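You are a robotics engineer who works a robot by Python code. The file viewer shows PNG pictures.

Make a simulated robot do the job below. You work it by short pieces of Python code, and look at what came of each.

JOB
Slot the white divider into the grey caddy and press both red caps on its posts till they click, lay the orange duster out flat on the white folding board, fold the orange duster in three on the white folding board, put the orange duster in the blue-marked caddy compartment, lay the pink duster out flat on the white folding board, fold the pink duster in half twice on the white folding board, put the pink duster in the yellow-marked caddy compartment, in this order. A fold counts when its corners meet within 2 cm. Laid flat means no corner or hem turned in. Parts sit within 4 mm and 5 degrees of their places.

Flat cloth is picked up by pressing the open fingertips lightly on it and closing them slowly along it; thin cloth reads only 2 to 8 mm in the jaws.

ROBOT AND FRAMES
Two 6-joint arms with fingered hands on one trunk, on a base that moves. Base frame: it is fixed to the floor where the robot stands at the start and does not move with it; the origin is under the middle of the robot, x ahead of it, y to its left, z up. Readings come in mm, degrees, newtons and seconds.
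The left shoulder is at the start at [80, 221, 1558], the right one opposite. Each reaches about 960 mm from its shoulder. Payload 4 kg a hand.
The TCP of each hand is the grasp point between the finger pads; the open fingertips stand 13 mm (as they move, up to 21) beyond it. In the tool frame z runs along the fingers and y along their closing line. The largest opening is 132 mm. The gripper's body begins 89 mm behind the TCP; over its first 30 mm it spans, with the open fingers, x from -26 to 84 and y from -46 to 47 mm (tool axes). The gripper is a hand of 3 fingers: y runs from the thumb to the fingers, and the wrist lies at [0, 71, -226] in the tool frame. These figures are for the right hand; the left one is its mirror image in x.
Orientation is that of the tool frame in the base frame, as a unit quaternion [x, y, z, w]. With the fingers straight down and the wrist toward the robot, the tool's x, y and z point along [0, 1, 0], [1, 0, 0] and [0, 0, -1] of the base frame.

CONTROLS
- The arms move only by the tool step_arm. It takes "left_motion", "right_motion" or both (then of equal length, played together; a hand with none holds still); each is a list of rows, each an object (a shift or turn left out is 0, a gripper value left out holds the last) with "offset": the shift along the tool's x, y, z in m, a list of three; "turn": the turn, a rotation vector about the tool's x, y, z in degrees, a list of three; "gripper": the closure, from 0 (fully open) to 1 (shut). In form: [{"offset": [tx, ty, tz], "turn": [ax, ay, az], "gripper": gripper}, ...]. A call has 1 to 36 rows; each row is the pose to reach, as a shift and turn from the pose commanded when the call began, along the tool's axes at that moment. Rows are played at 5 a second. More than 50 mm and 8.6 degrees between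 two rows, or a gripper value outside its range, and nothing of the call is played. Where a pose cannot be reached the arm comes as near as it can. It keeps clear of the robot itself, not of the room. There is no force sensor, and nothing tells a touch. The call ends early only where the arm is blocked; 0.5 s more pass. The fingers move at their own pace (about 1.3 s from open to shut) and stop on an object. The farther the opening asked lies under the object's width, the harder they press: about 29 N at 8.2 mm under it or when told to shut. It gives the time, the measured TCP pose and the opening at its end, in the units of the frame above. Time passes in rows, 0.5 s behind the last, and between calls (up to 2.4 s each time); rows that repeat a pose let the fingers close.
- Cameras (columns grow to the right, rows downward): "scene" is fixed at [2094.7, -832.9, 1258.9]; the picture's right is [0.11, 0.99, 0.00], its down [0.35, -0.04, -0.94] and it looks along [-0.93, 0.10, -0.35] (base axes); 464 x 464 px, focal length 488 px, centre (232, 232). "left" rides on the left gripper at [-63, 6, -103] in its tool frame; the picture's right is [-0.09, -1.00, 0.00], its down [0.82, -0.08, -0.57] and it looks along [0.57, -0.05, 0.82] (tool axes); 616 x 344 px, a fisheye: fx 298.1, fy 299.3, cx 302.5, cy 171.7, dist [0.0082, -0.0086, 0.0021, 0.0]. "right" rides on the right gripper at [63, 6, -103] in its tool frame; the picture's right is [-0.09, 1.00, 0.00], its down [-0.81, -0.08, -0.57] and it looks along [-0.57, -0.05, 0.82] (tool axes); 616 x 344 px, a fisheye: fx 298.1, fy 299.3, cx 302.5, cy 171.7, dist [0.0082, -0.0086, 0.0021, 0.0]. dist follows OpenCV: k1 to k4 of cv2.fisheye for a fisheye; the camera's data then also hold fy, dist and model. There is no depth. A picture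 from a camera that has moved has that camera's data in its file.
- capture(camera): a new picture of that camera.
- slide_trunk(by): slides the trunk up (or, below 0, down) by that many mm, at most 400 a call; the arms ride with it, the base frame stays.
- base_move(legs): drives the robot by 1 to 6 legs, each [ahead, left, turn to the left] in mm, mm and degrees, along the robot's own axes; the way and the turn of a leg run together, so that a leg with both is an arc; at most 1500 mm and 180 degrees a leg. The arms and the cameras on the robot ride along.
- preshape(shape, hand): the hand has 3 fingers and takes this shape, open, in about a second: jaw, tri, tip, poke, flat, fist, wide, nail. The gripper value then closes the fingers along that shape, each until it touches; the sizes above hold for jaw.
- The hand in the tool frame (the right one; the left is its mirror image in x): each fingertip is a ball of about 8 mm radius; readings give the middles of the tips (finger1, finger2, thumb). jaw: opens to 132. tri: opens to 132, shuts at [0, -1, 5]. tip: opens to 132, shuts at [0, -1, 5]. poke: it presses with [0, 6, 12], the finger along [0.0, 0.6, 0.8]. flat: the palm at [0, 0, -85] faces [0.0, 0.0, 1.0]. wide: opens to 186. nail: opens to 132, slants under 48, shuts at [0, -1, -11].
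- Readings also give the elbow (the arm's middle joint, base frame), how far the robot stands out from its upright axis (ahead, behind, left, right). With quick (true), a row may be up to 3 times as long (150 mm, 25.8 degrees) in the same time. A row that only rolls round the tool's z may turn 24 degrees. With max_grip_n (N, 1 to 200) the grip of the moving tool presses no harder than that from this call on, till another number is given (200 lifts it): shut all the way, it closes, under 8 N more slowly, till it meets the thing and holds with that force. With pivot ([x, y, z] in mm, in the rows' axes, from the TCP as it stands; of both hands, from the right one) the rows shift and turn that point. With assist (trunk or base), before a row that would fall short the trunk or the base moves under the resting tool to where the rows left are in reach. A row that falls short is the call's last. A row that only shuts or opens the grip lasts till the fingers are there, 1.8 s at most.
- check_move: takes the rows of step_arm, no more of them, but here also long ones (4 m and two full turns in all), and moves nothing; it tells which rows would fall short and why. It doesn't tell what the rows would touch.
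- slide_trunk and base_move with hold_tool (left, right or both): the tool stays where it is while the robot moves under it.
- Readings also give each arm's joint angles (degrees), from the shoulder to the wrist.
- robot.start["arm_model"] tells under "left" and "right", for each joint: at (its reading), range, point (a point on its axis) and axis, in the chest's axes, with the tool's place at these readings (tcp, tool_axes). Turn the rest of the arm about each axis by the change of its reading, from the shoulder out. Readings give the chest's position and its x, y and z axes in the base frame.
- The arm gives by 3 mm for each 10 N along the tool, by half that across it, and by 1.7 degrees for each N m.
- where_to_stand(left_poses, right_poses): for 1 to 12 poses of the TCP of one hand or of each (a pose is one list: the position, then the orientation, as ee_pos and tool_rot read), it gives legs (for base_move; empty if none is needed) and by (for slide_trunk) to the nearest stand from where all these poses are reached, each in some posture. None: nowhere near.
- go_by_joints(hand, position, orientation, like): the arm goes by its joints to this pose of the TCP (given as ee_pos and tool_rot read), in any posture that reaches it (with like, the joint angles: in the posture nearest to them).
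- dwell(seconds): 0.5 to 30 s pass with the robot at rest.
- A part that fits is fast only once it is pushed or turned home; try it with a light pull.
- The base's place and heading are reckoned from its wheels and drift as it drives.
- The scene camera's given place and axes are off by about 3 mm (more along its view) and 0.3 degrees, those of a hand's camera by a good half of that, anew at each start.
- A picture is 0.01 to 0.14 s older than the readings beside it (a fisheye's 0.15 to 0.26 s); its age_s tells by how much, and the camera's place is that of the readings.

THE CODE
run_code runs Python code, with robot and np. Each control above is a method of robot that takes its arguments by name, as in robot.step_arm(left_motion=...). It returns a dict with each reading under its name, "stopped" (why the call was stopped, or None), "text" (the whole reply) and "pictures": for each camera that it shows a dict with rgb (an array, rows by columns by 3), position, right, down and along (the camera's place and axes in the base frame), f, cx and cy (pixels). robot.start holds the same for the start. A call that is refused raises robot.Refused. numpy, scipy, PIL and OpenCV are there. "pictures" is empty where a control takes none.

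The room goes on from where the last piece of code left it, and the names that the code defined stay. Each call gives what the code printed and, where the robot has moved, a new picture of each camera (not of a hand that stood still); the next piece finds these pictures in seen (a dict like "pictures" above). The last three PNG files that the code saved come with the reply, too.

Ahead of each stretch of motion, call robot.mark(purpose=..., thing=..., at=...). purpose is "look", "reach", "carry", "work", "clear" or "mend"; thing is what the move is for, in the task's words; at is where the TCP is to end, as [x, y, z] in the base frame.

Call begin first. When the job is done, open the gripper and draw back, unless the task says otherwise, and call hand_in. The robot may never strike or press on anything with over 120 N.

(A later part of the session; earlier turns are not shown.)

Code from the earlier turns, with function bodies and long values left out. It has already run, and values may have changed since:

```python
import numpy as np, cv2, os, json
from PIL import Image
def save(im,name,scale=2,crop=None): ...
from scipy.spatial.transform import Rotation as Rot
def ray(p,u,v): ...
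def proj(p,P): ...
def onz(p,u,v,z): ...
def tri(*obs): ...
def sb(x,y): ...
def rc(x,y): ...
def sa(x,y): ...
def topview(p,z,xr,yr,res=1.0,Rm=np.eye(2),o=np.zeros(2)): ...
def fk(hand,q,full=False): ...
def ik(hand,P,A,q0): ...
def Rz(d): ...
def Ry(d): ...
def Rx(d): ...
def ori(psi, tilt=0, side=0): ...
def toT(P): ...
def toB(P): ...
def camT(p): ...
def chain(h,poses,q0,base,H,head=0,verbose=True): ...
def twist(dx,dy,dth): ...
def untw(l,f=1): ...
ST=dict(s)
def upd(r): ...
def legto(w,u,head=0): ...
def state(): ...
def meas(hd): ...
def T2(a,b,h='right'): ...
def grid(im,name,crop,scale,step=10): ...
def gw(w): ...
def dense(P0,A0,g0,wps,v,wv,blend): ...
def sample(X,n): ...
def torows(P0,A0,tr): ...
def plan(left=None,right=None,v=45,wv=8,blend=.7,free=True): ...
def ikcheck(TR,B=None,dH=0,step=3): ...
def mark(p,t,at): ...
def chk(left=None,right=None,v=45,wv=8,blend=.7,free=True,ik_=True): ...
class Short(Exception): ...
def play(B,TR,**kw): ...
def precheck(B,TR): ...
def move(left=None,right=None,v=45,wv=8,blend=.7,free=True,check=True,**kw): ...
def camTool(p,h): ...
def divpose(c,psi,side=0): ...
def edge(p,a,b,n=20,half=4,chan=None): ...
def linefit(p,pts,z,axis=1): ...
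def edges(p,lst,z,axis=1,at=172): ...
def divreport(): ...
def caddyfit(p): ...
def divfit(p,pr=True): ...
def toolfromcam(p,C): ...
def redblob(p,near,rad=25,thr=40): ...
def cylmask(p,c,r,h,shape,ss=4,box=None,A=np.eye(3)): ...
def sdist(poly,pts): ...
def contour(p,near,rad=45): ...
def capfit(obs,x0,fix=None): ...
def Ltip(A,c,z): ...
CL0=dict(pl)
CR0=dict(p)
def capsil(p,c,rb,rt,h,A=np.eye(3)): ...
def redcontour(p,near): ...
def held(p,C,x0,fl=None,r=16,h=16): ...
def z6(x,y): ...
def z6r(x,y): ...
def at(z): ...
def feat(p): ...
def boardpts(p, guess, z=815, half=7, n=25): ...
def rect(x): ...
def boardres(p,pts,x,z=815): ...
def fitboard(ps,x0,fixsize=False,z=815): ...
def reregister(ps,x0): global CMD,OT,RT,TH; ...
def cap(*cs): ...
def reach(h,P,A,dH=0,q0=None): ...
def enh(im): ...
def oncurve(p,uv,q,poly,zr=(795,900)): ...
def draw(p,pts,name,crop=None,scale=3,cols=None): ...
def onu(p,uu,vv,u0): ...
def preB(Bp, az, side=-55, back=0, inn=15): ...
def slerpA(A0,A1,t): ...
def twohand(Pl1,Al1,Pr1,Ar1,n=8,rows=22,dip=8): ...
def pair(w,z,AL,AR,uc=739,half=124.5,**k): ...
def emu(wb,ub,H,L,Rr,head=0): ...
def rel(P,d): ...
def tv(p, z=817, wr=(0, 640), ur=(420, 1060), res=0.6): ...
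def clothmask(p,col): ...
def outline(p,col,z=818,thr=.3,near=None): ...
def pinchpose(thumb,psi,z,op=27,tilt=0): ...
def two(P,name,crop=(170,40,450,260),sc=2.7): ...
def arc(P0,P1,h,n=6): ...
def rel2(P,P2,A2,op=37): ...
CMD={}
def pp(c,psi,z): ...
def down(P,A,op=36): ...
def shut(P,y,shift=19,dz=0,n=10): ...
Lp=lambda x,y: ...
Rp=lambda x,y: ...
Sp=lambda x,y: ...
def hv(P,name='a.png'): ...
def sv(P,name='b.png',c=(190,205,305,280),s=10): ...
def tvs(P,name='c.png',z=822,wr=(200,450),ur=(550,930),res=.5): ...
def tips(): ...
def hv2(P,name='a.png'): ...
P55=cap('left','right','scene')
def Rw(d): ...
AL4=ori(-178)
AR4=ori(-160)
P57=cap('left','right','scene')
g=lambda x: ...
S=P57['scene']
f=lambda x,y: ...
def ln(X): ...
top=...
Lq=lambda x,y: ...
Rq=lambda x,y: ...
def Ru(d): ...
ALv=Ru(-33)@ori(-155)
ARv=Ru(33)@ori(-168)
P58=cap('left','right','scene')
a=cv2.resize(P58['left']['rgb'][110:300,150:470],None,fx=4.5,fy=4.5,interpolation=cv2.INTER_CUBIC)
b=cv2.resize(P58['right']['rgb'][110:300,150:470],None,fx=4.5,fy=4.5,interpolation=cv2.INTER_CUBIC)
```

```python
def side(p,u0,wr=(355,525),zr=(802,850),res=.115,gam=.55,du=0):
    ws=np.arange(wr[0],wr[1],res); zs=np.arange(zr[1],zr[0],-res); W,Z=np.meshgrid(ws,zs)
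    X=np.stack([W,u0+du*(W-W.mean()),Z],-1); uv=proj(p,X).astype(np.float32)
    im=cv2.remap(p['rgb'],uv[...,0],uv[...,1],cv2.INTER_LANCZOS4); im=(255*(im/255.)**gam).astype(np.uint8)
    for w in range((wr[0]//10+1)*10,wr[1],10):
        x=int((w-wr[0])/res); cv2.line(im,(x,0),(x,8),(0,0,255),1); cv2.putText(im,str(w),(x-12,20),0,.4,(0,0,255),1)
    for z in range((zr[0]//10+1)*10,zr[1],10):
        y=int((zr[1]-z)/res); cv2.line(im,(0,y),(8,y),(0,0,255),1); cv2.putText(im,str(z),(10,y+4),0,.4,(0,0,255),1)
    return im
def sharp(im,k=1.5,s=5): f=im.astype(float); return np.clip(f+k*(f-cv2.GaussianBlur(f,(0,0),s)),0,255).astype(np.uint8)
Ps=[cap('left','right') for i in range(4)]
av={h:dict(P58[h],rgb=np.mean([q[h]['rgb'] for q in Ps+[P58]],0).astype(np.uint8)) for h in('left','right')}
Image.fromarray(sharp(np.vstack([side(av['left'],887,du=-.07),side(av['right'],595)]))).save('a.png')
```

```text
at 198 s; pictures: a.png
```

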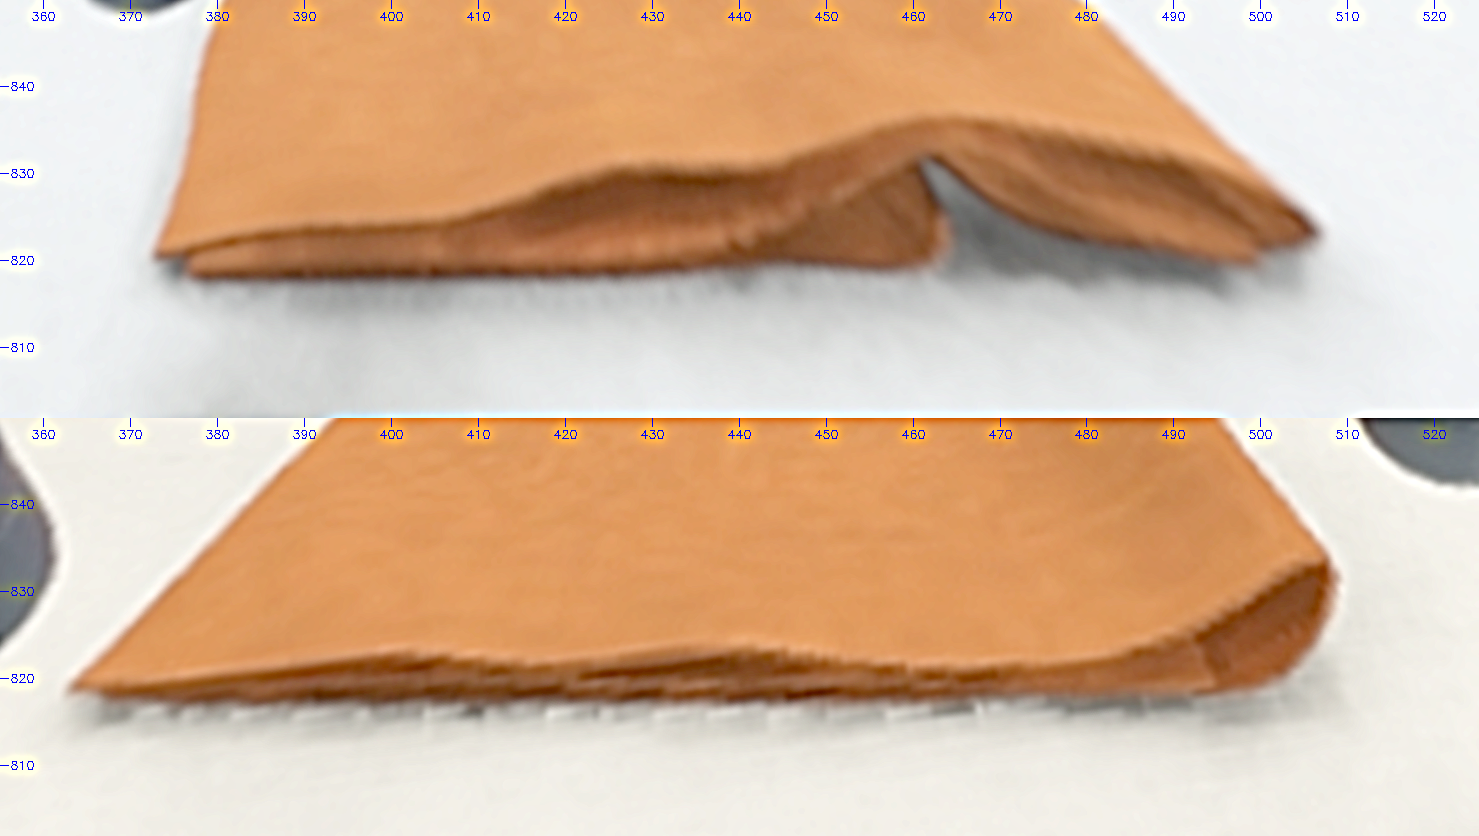

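```python
ims=[]
for k in range(41,49):
    P=globals()['P%d'%k]
    hs=[h for h in('left','right') if h in P]
    row=[tv(P[h],z=818,wr=(50,600),ur=(560,930),res=1.6) for h in hs]
    if len(row)<2: row+= [np.zeros_like(tv(P57['left'],z=818,wr=(50,600),ur=(560,930),res=1.6))]*(2-len(row))
    im=np.hstack(row).copy(); cv2.putText(im,str(k),(200,40),0,1,(0,0,0),2); ims.append(im)
Image.fromarray(np.vstack([np.hstack(ims[i:i+3]+[np.zeros_like(ims[0])]*(3-len(ims[i:i+3]))) for i in(0,3,6)])).save('a.png')
```

```text
at 198 s; pictures: a.png
```

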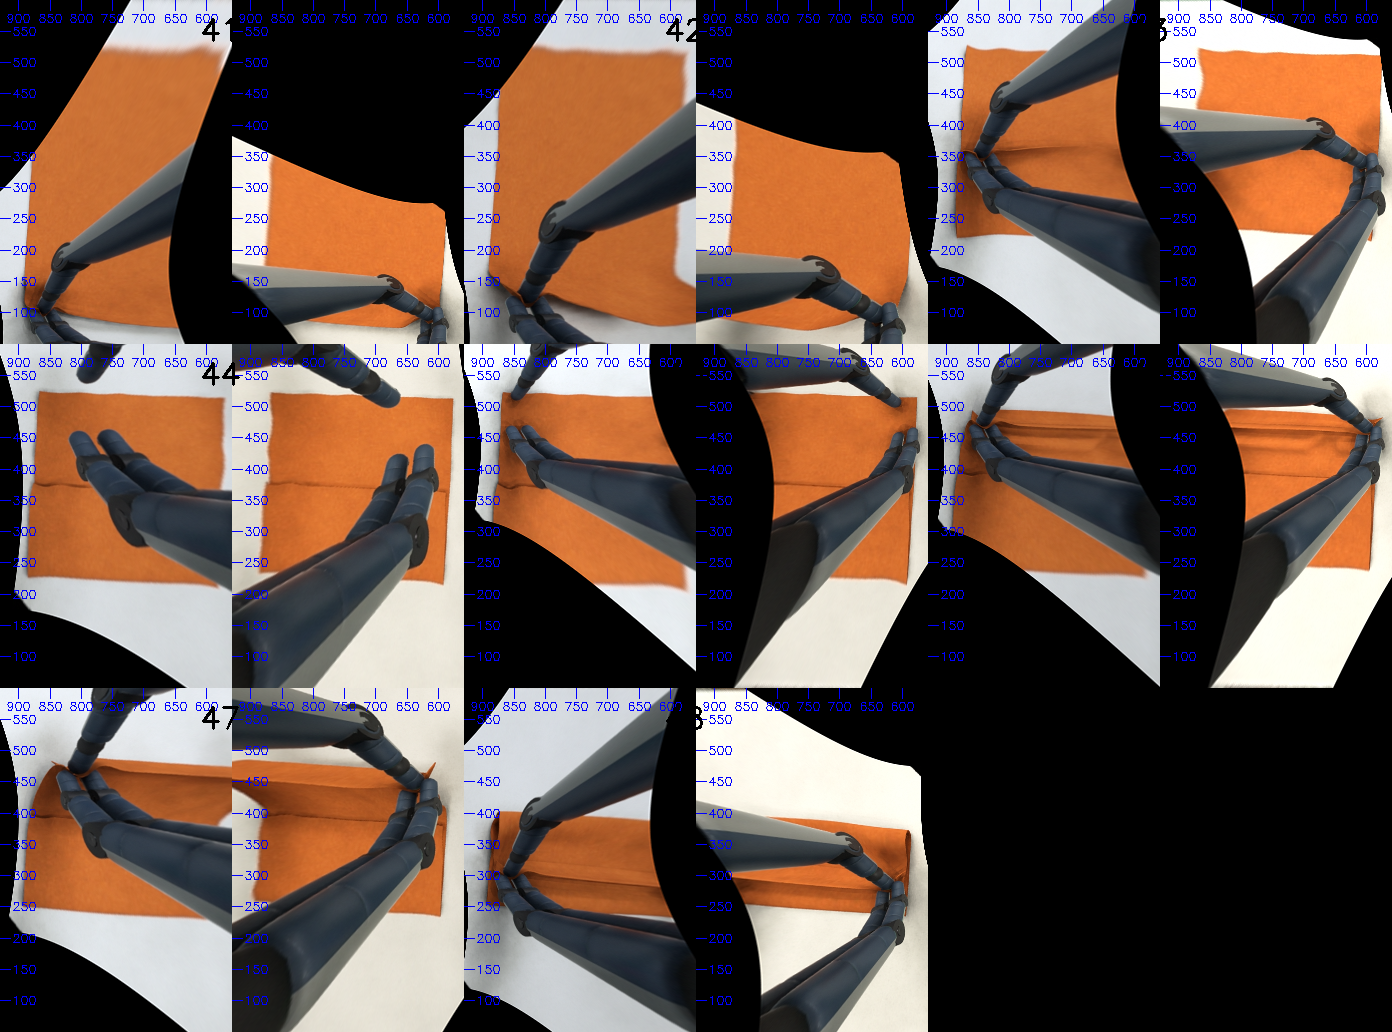

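```python
def ce(im):
    r=im[...,0].astype(float); r=np.clip((r-25)/(150-25),0,1)**.8*255; return np.dstack([r]*3).astype(np.uint8)
a=side(P58['left'],884,wr=(435,515),zr=(812,842),res=.055,gam=1); b=side(P58['right'],595,wr=(435,515),zr=(812,842),res=.055,gam=1)
Image.fromarray(sharp(np.vstack([ce(a),ce(b)]),1,9)).save('a.png')
a=side(P58['left'],890,wr=(355,435),zr=(810,832),res=.055,gam=1); b=side(P58['right'],594,wr=(355,435),zr=(810,832),res=.055,gam=1)
Image.fromarray(sharp(np.vstack([ce(a),ce(b)]),1,9)).save('b.png')
```

```text
at 198 s; pictures: a.png, b.png
```

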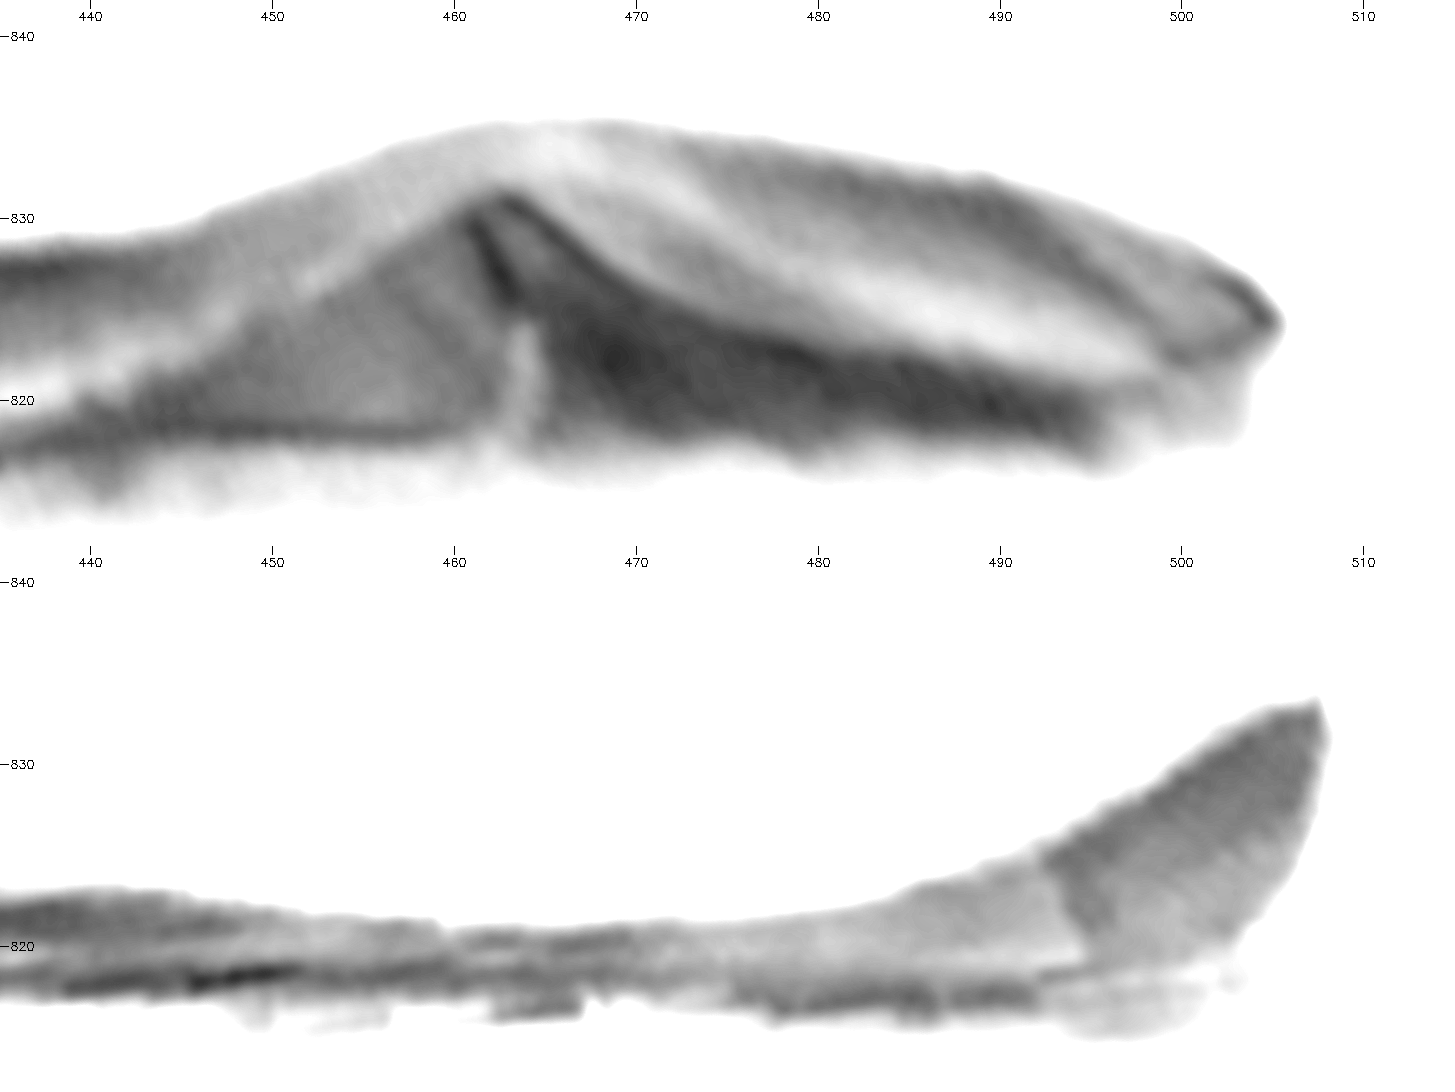

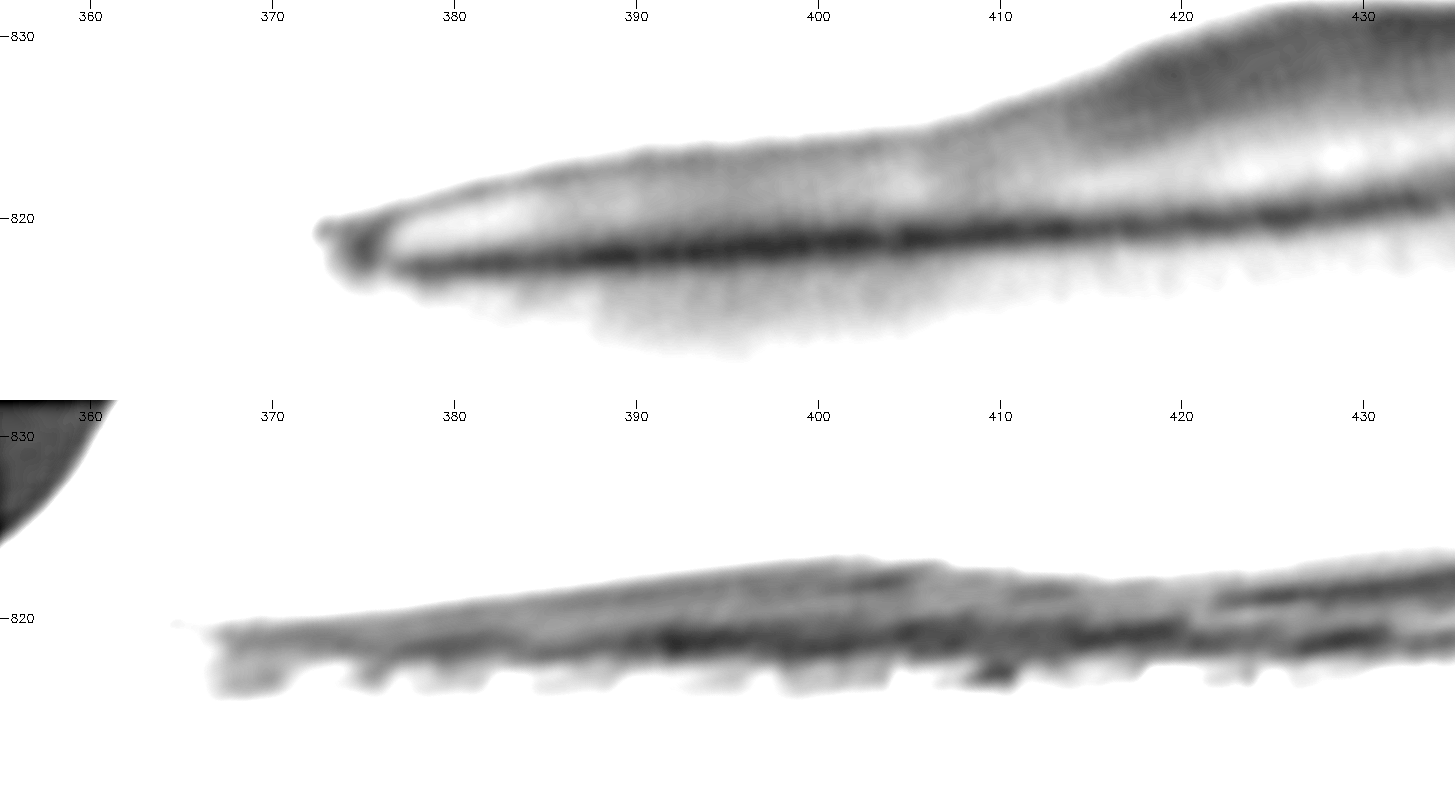

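```python
print(ST['trunk travel left (down, up)'])
for dH in(0,95):
  for tl,ps in[(-70,-150),(-80,-150),(-80,-130),(-60,-140)]:
    A=ori(ps,tl); print(dH,tl,ps,A[:,2].round(2),reach('right',[380,700,1290],A,dH))
print(reach('right',[503,607,836],ori(-163)))
for k in (28,29,30,31,32,33,34,35,36,37,38):
    P=globals()['P%d'%k]; s=''
    for h,C in(('left',CL0),('right',CR0)):
        if h in P:
            try:
                t=toolfromcam(P[h],C); s+=' %s %s z%s y%s'%(h,np.round(t[0]).tolist(),t[1][:,2].round(2).tolist(),t[1][:,1].round(2).tolist())
            except Exception as e: s+=str(e)
    print(k,s)
```

```text
[-741.0, 99.0]
0 -70 -150 [ 0.8  0.5 -0.3] ([-14.0, -6.0, 0.0, 135.0, 39.0, -24.0, 149.0], 0.0)
0 -80 -150 [ 0.8  0.5 -0.2] ([-14.0, -9.0, 0.0, 131.0, 87.0, -14.0, 102.0], 0.0)
0 -80 -130 [ 0.6  0.8 -0.2] ([-1.0, -2.0, 0.0, 124.0, 101.0, -41.0, 105.0], 0.0)
0 -60 -140 [ 0.7  0.6 -0.5] ([-7.0, 2.0, 0.0, 135.0, 47.0, -46.0, 150.0], 0.0)
95 -70 -150 [ 0.8  0.5 -0.3] ([-14.0, -12.0, 0.0, 124.0, 86.0, -15.0, 100.0], 0.0)
95 -80 -150 [ 0.8  0.5 -0.2] ([-14.0, -13.0, 0.0, 118.0, 139.0, -21.0, 47.0], 0.0)
95 -80 -130 [ 0.6  0.8 -0.2] ([-1.0, -7.0, 0.0, 112.0, 117.0, -47.0, 83.0], 0.0)
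95 -60 -140 [ 0.7  0.6 -0.5] ([-7.0, -7.0, 0.0, 126.0, 64.0, -36.0, 127.0], 0.0)
([-8.0, 31.0, 0.0, 45.0, 10.0, -36.0, 165.0], 0.0)
28  left [442.0, 1254.0, 842.0] z[0.63, 0.23, -0.74] y[0.7, 0.26, 0.67]
29  left [439.0, 1251.0, 892.0] z[0.63, 0.23, -0.74] y[0.7, 0.26, 0.67]
30  left [397.0, 900.0, 1290.0] z[0.94, -0.16, -0.31] y[0.31, -0.05, 0.95] right [334.0, 607.0, 970.0] z[-0.03, -0.04, -1.0] y[-0.56, -0.83, 0.05]
31  left [394.0, 900.0, 1339.0] z[0.53, -0.85, -0.0] y[0.0, -0.0, 1.0] right [522.0, 791.0, 1166.0] z[-0.62, 0.53, -0.58] y[-0.65, -0.76, 0.0]
32  right [523.0, 791.0, 1166.0] z[-0.62, 0.53, -0.58] y[-0.65, -0.76, 0.0]
33  right [498.0, 823.0, 1139.0] z[-0.57, 0.59, -0.58] y[-0.72, -0.69, 0.01]
34  right [469.0, 861.0, 1107.0] z[-0.57, 0.59, -0.58] y[-0.72, -0.69, 0.0]
35  right [464.0, 864.0, 1103.0] z[-0.57, 0.59, -0.57] y[-0.72, -0.69, 0.0]
36  left [519.0, 860.0, 1275.0] z[0.0, -0.0, -1.0] y[-0.99, -0.14, -0.0] right [522.0, 617.0, 1274.0] z[-0.0, 0.0, -1.0] y[-0.94, -0.34, 0.0]
37  left [450.0, 724.0, 1275.0] z[0.0, -0.0, -1.0] y[-0.99, -0.13, -0.0] right [452.0, 481.0, 1274.0] z[0.0, 0.0, -1.0] y[-0.94, -0.34, -0.0]
38  left [109.0, 864.0, 838.0] z[0.0, -0.0, -1.0] y[-0.99, -0.14, -0.0] right [110.0, 613.0, 835.0] z[0.01, 0.0, -1.0] y[-0.85, -0.53, -0.01]
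at 198 s; pictures: none, as the robot has not moved
```

```python
ARp=ori(-163)
mark('mend','orange duster',[503,609,836])
move(None,[dict(p=[480,590,880],A=slerpA(ARv,ARp,.7),g=gw(40)),dict(p=[503,609,860],A=ARp,g=gw(20)),dict(p=[503,609,836.5],v=10)],blend=.5)
P59=cap('left','right','scene');tips()
Image.fromarray(g(cv2.resize(P59['right']['rgb'][50:230,190:430],None,fx=5,fy=5,interpolation=cv2.INTER_CUBIC))).save('a.png')
for dH in(0,95):
  for w,tl in[(450,0),(450,-20),(420,-35)]: print(dH,w,tl,reach('right',[w,680,1290],ori(-155,tl),dH))
```

```text
right at [501.8 609.7 837. ] err [-1.2  0.7  0.5] rot [ 0.   0.3 -0.2] w 19.6 H 1488.9 t 200.7
left [[378.1, 909.0, 863.1], [388.8, 890.8, 875.0], [507.6, 950.3, 839.3]]
right [[489.9, 594.1, 831.6], [483.1, 616.4, 832.4], [517.1, 613.5, 834.8]]
0 450 0 ([-16.0, 45.0, 0.0, 102.0, 6.0, -107.0, 172.0], 10.3)
0 450 -20 ([-14.0, 33.0, 0.0, 117.0, 10.0, -91.0, 172.0], 10.1)
0 420 -35 ([-13.0, 21.0, 0.0, 130.0, 13.0, -76.0, 172.0], 8.6)
95 450 0 ([-15.0, 35.0, 0.0, 101.0, 6.0, -96.0, 172.0], 5.6)
95 450 -20 ([-14.0, 22.0, 0.0, 115.0, 10.0, -78.0, 172.0], 1.7)
95 420 -35 ([-14.0, 9.0, 0.0, 126.0, 12.0, -61.0, 171.0], 0.0)
at 201 s; pictures: scene, right, a.png
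```

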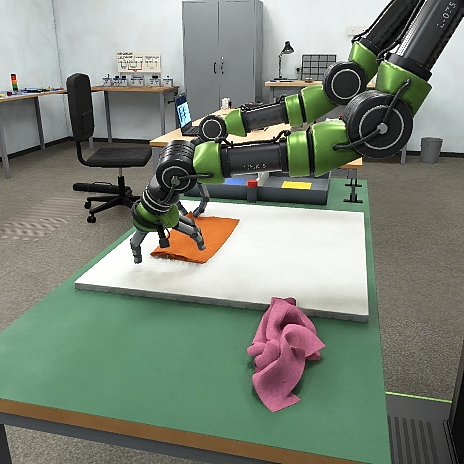

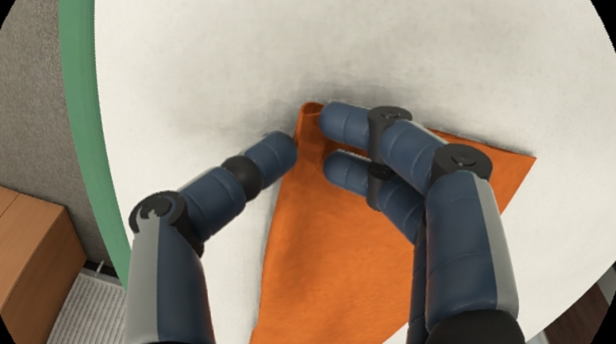

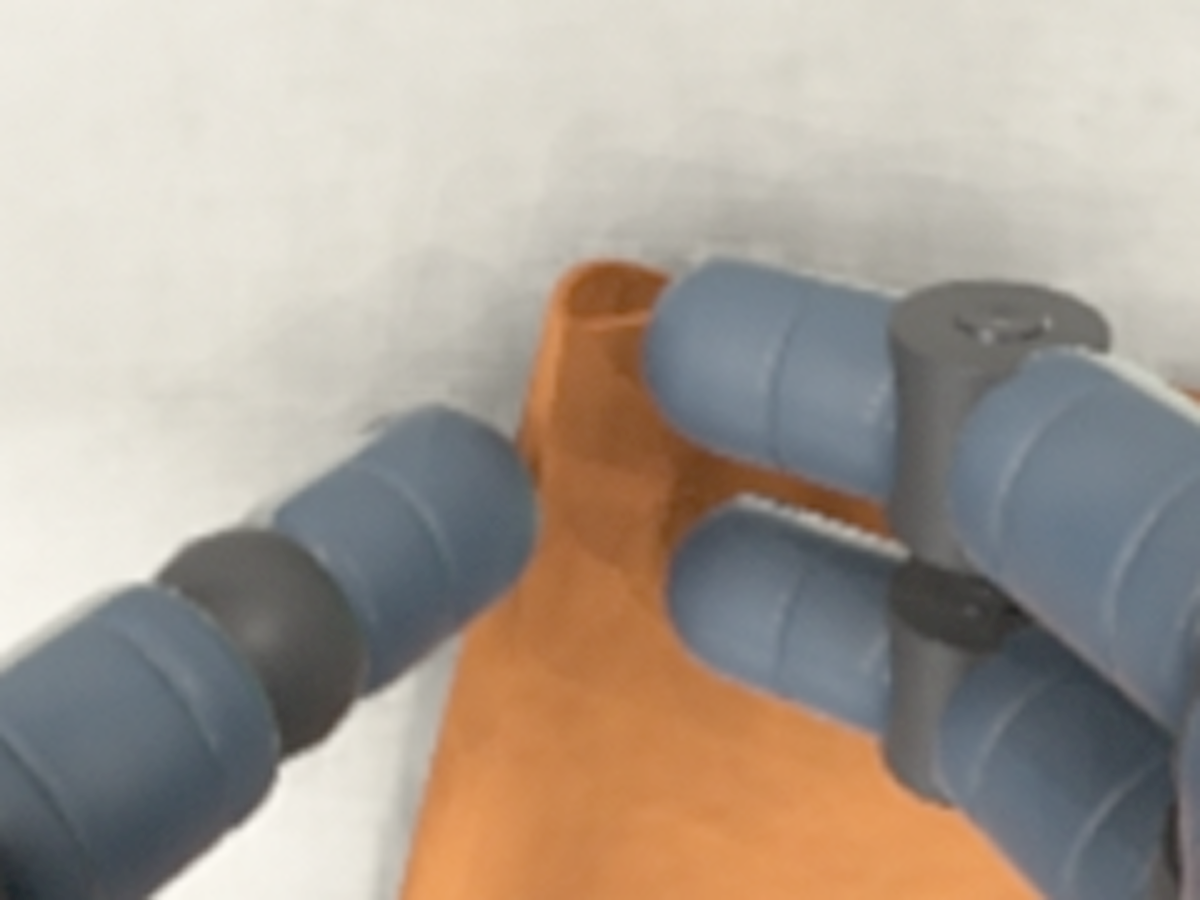

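```python
Pr,Ar=CMD['right']
mark('mend','orange duster',Pr+[0,8,50])
move(None,[dict(p=Pr+[2,0,-3],n=1.5),dict(p=Pr+[2,0,-3],g=1,n=5),dict(n=1.5),dict(p=Pr+[-3,4,20],n=2),dict(p=Pr+[-10,14,55],A=ori(-158),n=2)],free=False,blend=.3)
P60=cap('left','right','scene');tips()
Image.fromarray(g(cv2.resize(P60['right']['rgb'][20:230,190:470],None,fx=4.5,fy=4.5,interpolation=cv2.INTER_CUBIC))).save('a.png')
```

```text
right at [491.9 625.6 892.6] err [-1.1  2.6  1.1] rot [-0.1  0.1 -0.3] w 9.0 H 1488.9 t 204.8
left [[378.2, 909.1, 862.9], [388.9, 890.8, 874.8], [507.7, 950.3, 839.1]]
right [[489.9, 613.0, 891.0], [481.2, 634.5, 890.8], [496.8, 627.6, 892.2]]
at 205 s; pictures: scene, right, a.png
```

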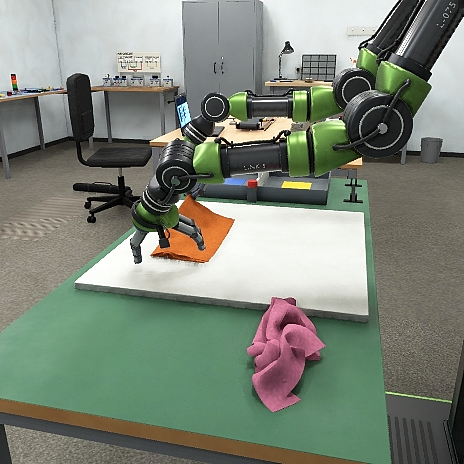

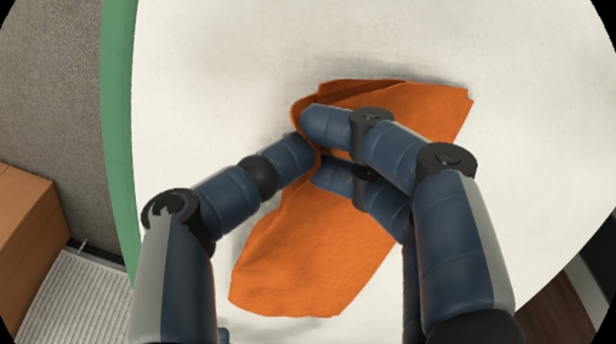

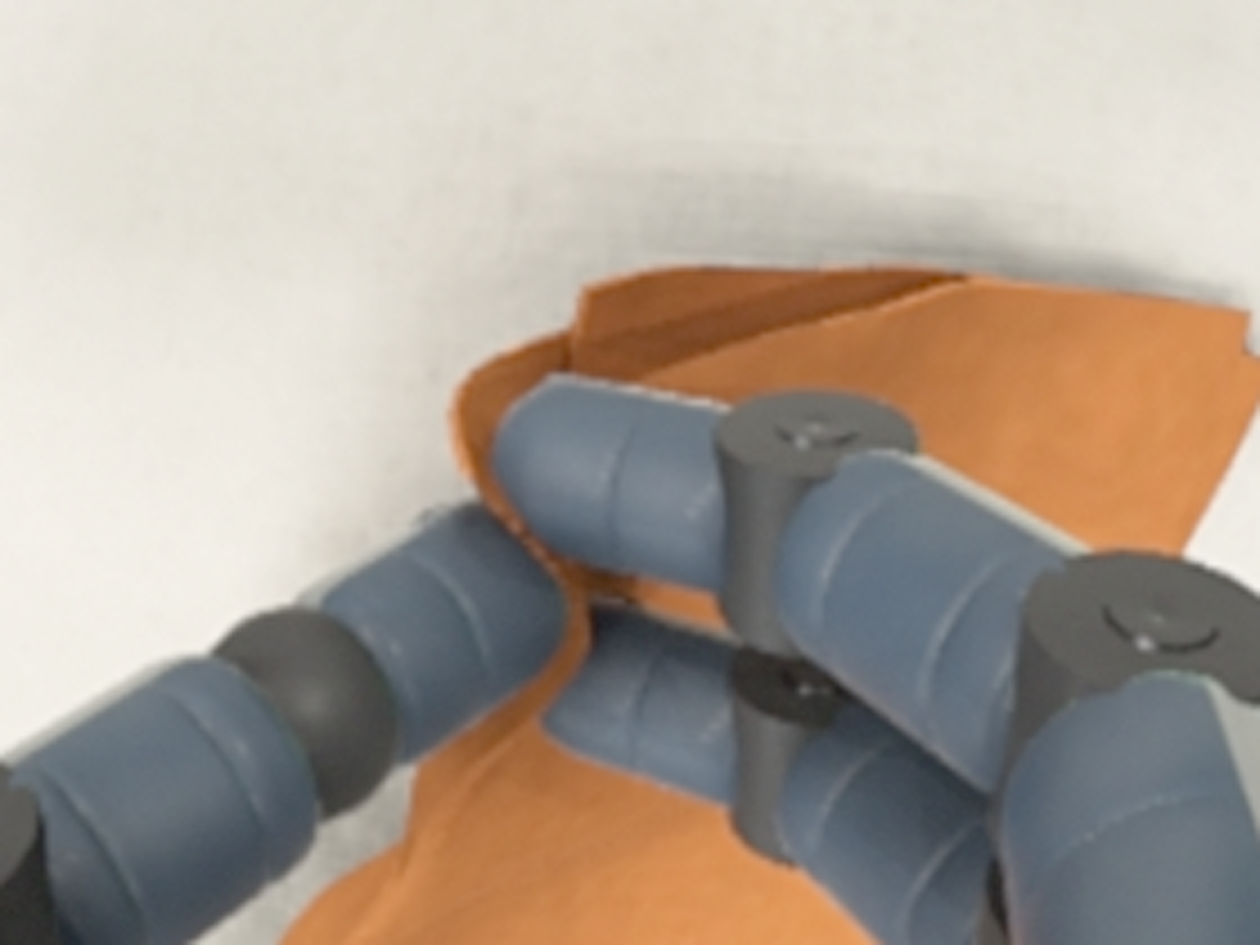

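```python
A1=ori(-145,-50)
print(reach('right',[400,690,1285],A1))
mark('mend','orange duster',[400,690,1285])
move(None,[dict(p=[465,680,1030],A=ori(-152,-15)),dict(p=[400,690,1285],A=A1)],free=False,v=48)
robot.dwell(seconds=.8)
P61=cap('left','right','scene');tips()
sv(P61,c=(130,70,300,290),s=5);hv2(P61)
```

```text
([-9.0, 9.0, 0.0, 134.0, 31.0, -57.0, 162.0], 0.0)
  right at [ 399.5  692.4 1286.7] err [-0.5  2.4  1.7] rot [-0.   0.   0.1] w 8.4 H 1487.5 t 207.5
left [[378.3, 909.0, 863.0], [389.0, 890.8, 874.9], [507.9, 950.3, 839.2]]
right [[404.9, 681.8, 1280.7], [390.1, 700.8, 1280.5], [402.5, 694.6, 1290.5]]
at 209 s; pictures: scene, right, b.png, a.png
```

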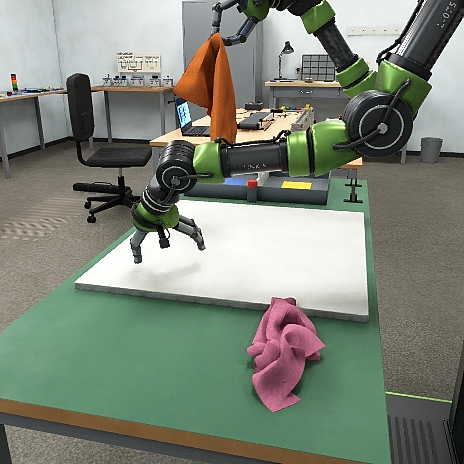

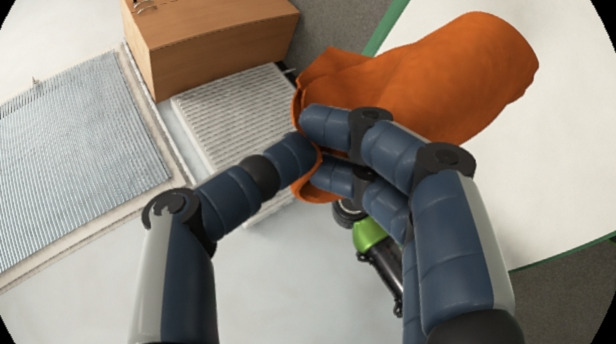

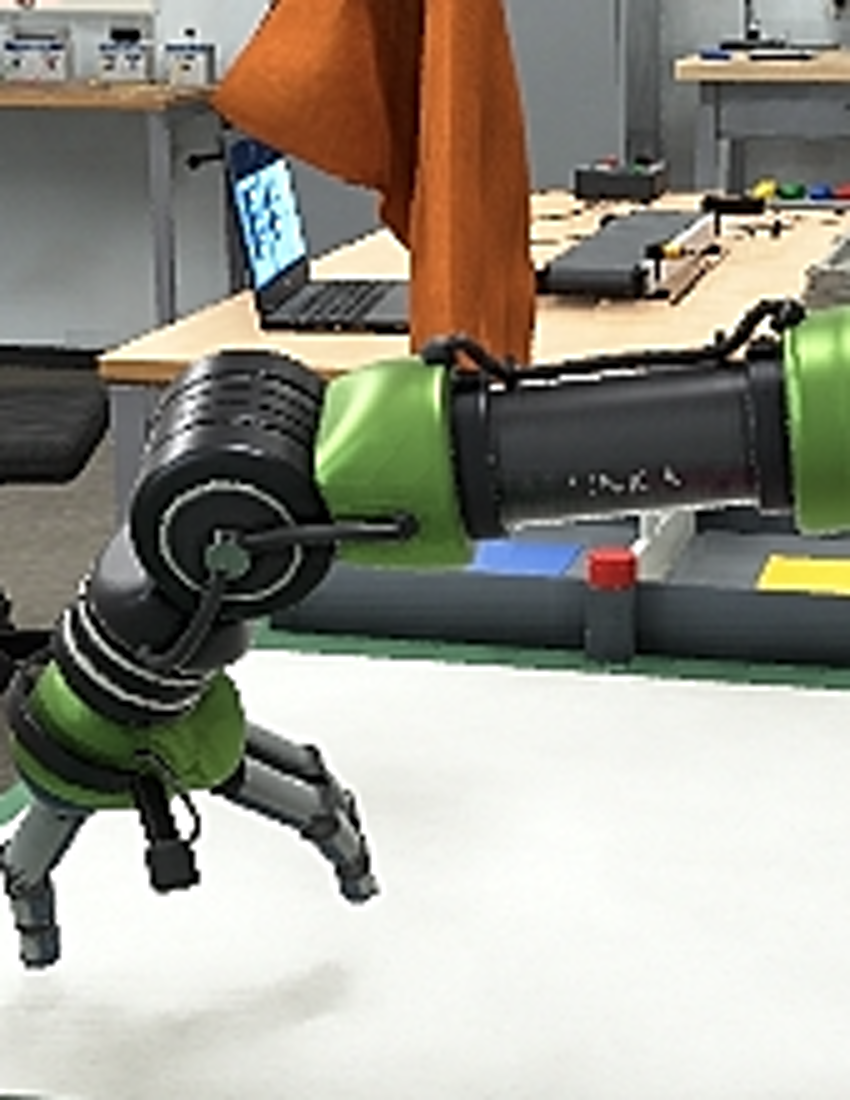

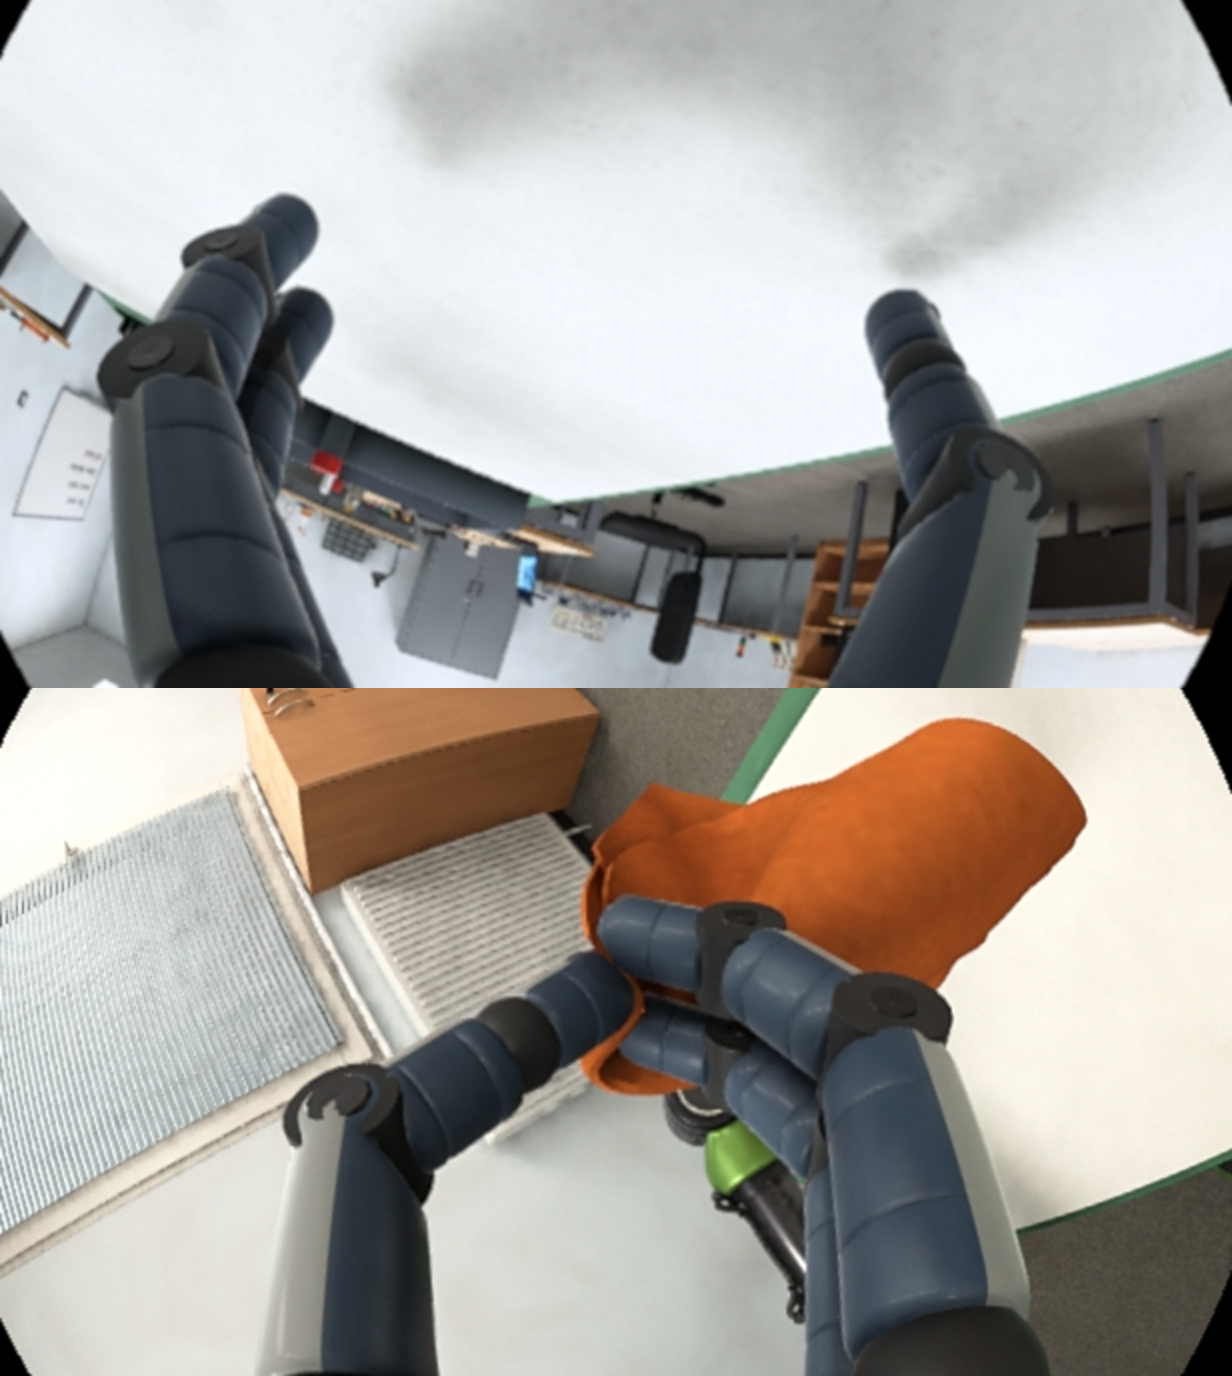

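```python
P61=cap('left','right','scene')
grid(g(P61['scene']['rgb']),'a.png',(160,20,260,150),8,10)
grid(g(P61['right']['rgb']),'b.png',(280,30,400,130),9,10)
print(tri((P61['scene'],172,90),(P61['right'],326,48)),tri((P61['scene'],172,90),(P61['right'],298,82)))
```

```text
(array([ 490.8,  743.7, 1172.7]), [0.5, 0.5]) (array([ 484.8,  779.4, 1182.4]), [10.1, 10.1])
at 211 s; pictures: a.png, b.png
```

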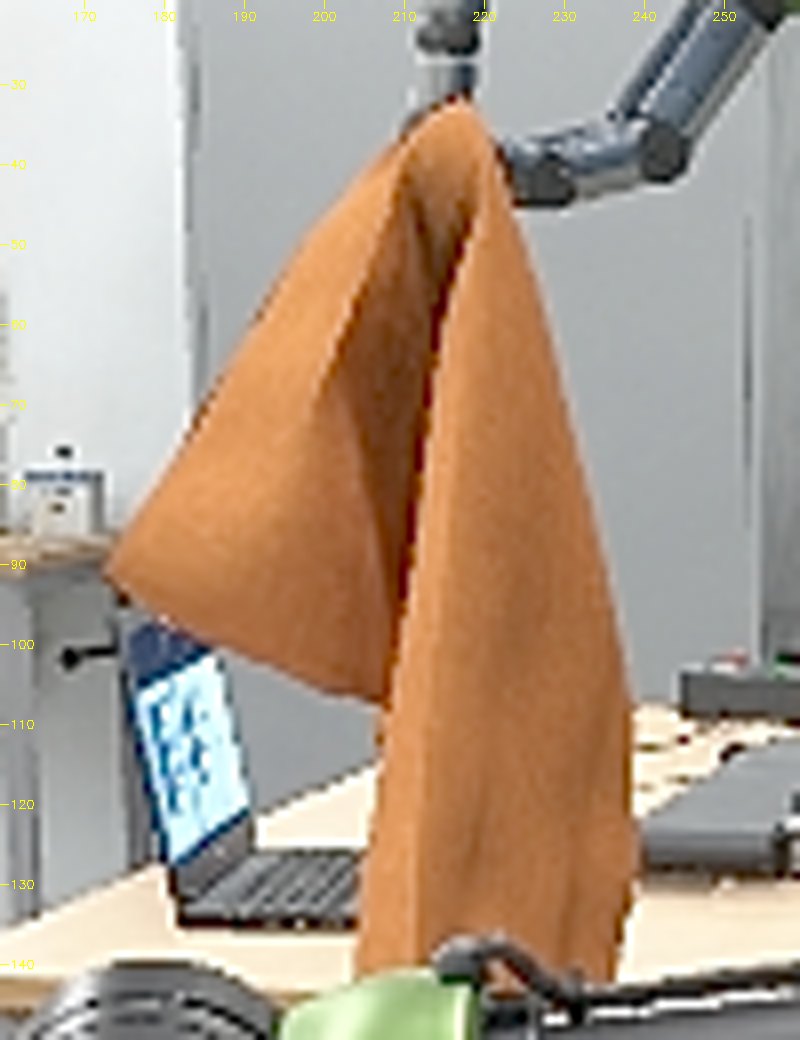

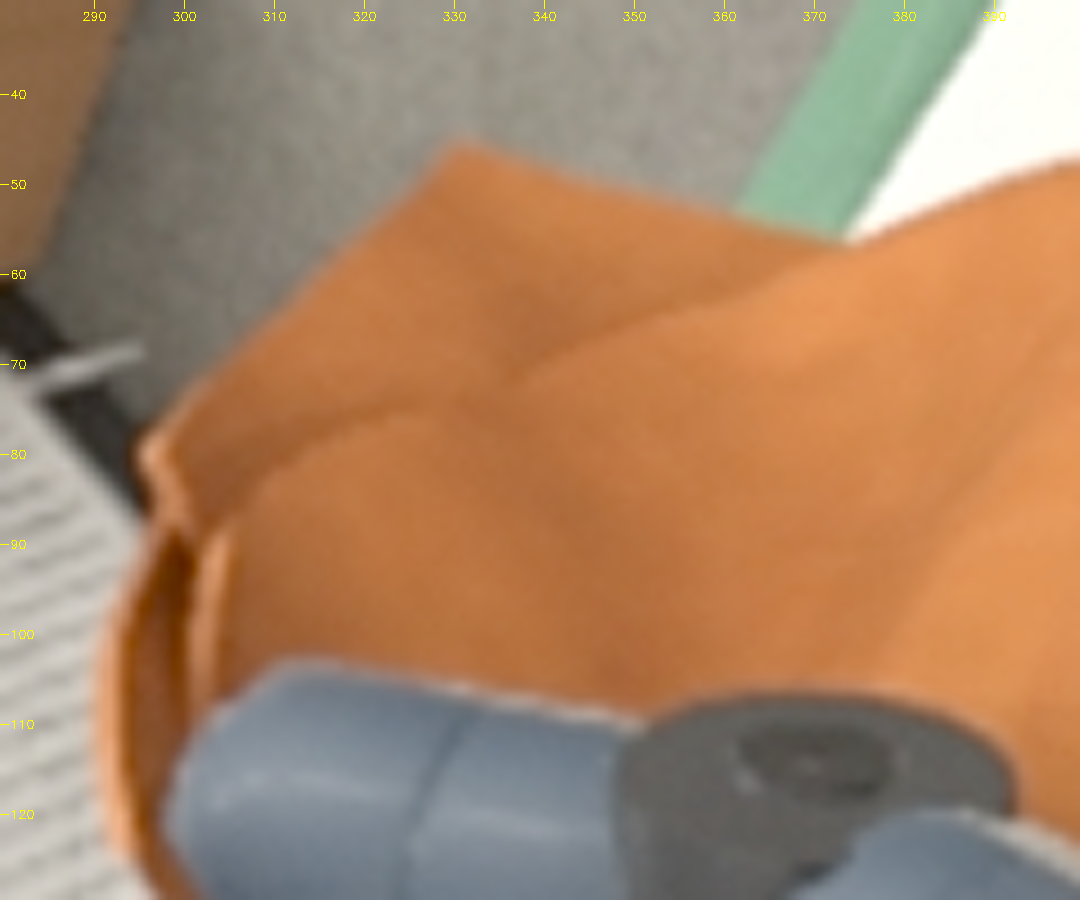

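```python
grid(g(P61['right']['rgb']),'a.png',(360,0,580,170),6,20)
Pp=meas('right')[0]
def onsph(p,u,v,C,R):
    o,d=ray(p,u,v); d=d/np.linalg.norm(d); b=d@(C-o); q=b*b-((C-o)@(C-o)-R*R)
    return [(o+d*(b+s*np.sqrt(q))).round() for s in(-1,1)] if q>0 else None
print(P61['right']['position'])
for px in[(542,66),(480,15),(492,125)]:
    print(px,[onsph(P61['right'],*px,Pp,R) for R in(150,200)])
```

```text
[ 370.   594.7 1347.3]
(542, 66) [[array([ 371.,  586., 1389.]), array([ 365.,  635., 1153.])], [array([ 373.,  574., 1446.]), array([ 364.,  647., 1095.])]]
(480, 15) [[array([ 362.,  585., 1385.]), array([ 415.,  644., 1146.])], [array([ 350.,  572., 1439.]), array([ 427.,  658., 1092.])]]
(492, 125) [[array([ 372.,  579., 1380.]), array([ 357.,  694., 1143.])], [array([ 375.,  555., 1430.]), array([ 354.,  718., 1094.])]]
at 211 s; pictures: a.png
```

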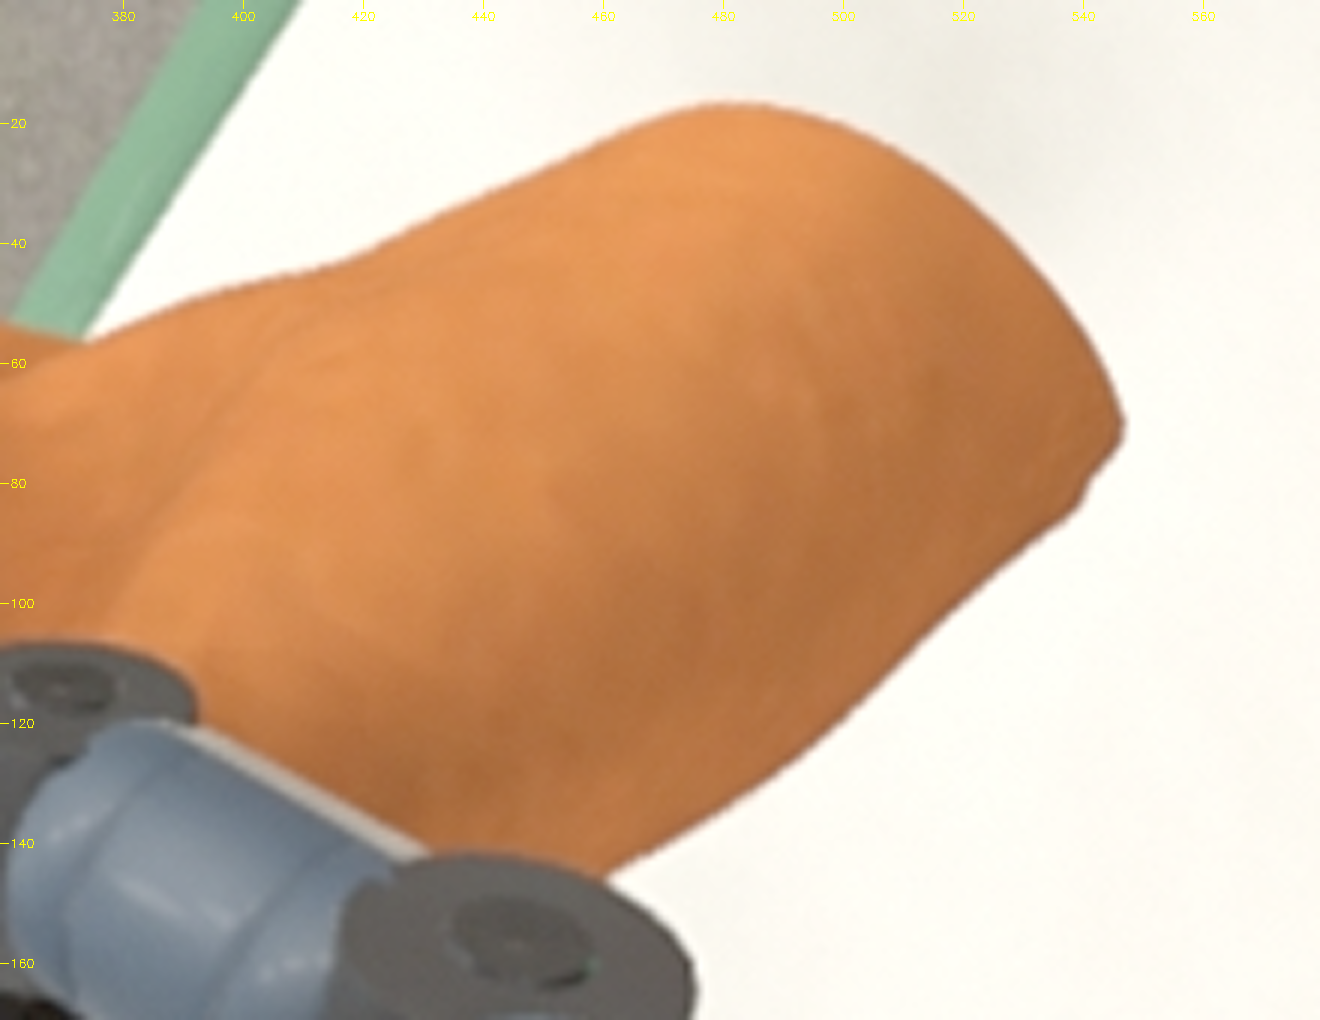

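```python
for ps in(-170,-155,-140,-120):
  for sd in(55,70):
    A=ori(ps,0,sd); print(ps,sd,A[:,2].round(2),reach('left',np.array([400,700,975])-170*A[:,2]*[1,1,0],A),reach('left',[400,700,975],A))
```

```text
-170 55 [ 0.1 -0.8 -0.6] ([7.0, 0.0, 0.0, 95.0, 49.0, -51.0, -172.0], 2.4) ([-12.0, 5.0, 0.0, 89.0, 35.0, -37.0, -153.0], 0.0)
-170 70 [ 0.2 -0.9 -0.3] ([13.0, -0.0, 0.0, 91.0, 62.0, -53.0, -172.0], 27.9) ([-9.0, 4.0, 0.0, 83.0, 64.0, -31.0, -172.0], 4.7)
-155 55 [ 0.3 -0.7 -0.6] ([2.0, -12.0, 0.0, 107.0, 32.0, -37.0, -151.0], 0.0) ([-18.0, -0.0, 0.0, 95.0, 3.0, -31.0, -117.0], 0.0)
-155 70 [ 0.4 -0.8 -0.3] ([10.0, -13.0, 0.0, 101.0, 63.0, -35.0, -172.0], 7.5) ([-15.0, -2.0, 0.0, 88.0, 36.0, -14.0, -140.0], 0.0)
-140 55 [ 0.5 -0.6 -0.6] ([-12.0, -20.0, 0.0, 114.0, -14.0, -30.0, -99.0], 0.0) ([-26.0, -2.0, 0.0, 97.0, -32.0, -37.0, -78.0], 0.0)
-140 70 [ 0.6 -0.7 -0.3] ([-4.0, -25.0, 0.0, 108.0, 26.0, -9.0, -131.0], 0.0) ([-24.0, -5.0, 0.0, 92.0, -51.0, -19.0, -50.0], 0.0)
-120 55 [ 0.7 -0.4 -0.6] ([-39.0, -21.0, 0.0, 114.0, -58.0, -60.0, -45.0], 0.0) ([-36.0, 0.0, 0.0, 95.0, -55.0, -59.0, -49.0], 0.0)
-120 70 [ 0.8 -0.5 -0.3] ([-41.0, -27.0, 0.0, 109.0, -77.0, -52.0, -15.0], 0.0) ([-36.0, -3.0, 0.0, 90.0, -73.0, -49.0, -22.0], 0.0)
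at 211 s; pictures: none, as the robot has not moved
```

```python
AL5=ori(-150,0,62)
mark('reach','orange duster',[335,820,985])
move([dict(p=[335,820,985],A=AL5,g=gw(60))],None)
P62=cap('left','right','scene');tips()
Image.fromarray(g(cv2.resize(P62['left']['rgb'][::-1,::-1],None,fx=2.4,fy=2.4,interpolation=cv2.INTER_CUBIC))).save('a.png')
grid(g(P62['scene']['rgb']),'b.png',(150,20,290,200),6,10)
```

```text
left at [335.  819.1 983.8] err [ 0.  -0.9 -1.2] rot [ 0.  -0.1  0.2] w 54.8 H 1488.8 t 213.0
left [[303.8, 801.9, 970.6], [308.0, 791.7, 991.4], [367.4, 833.7, 982.6]]
right [[405.3, 681.5, 1280.3], [390.5, 700.6, 1280.1], [401.3, 694.4, 1289.0]]
at 213 s; pictures: scene, left, a.png, b.png
```

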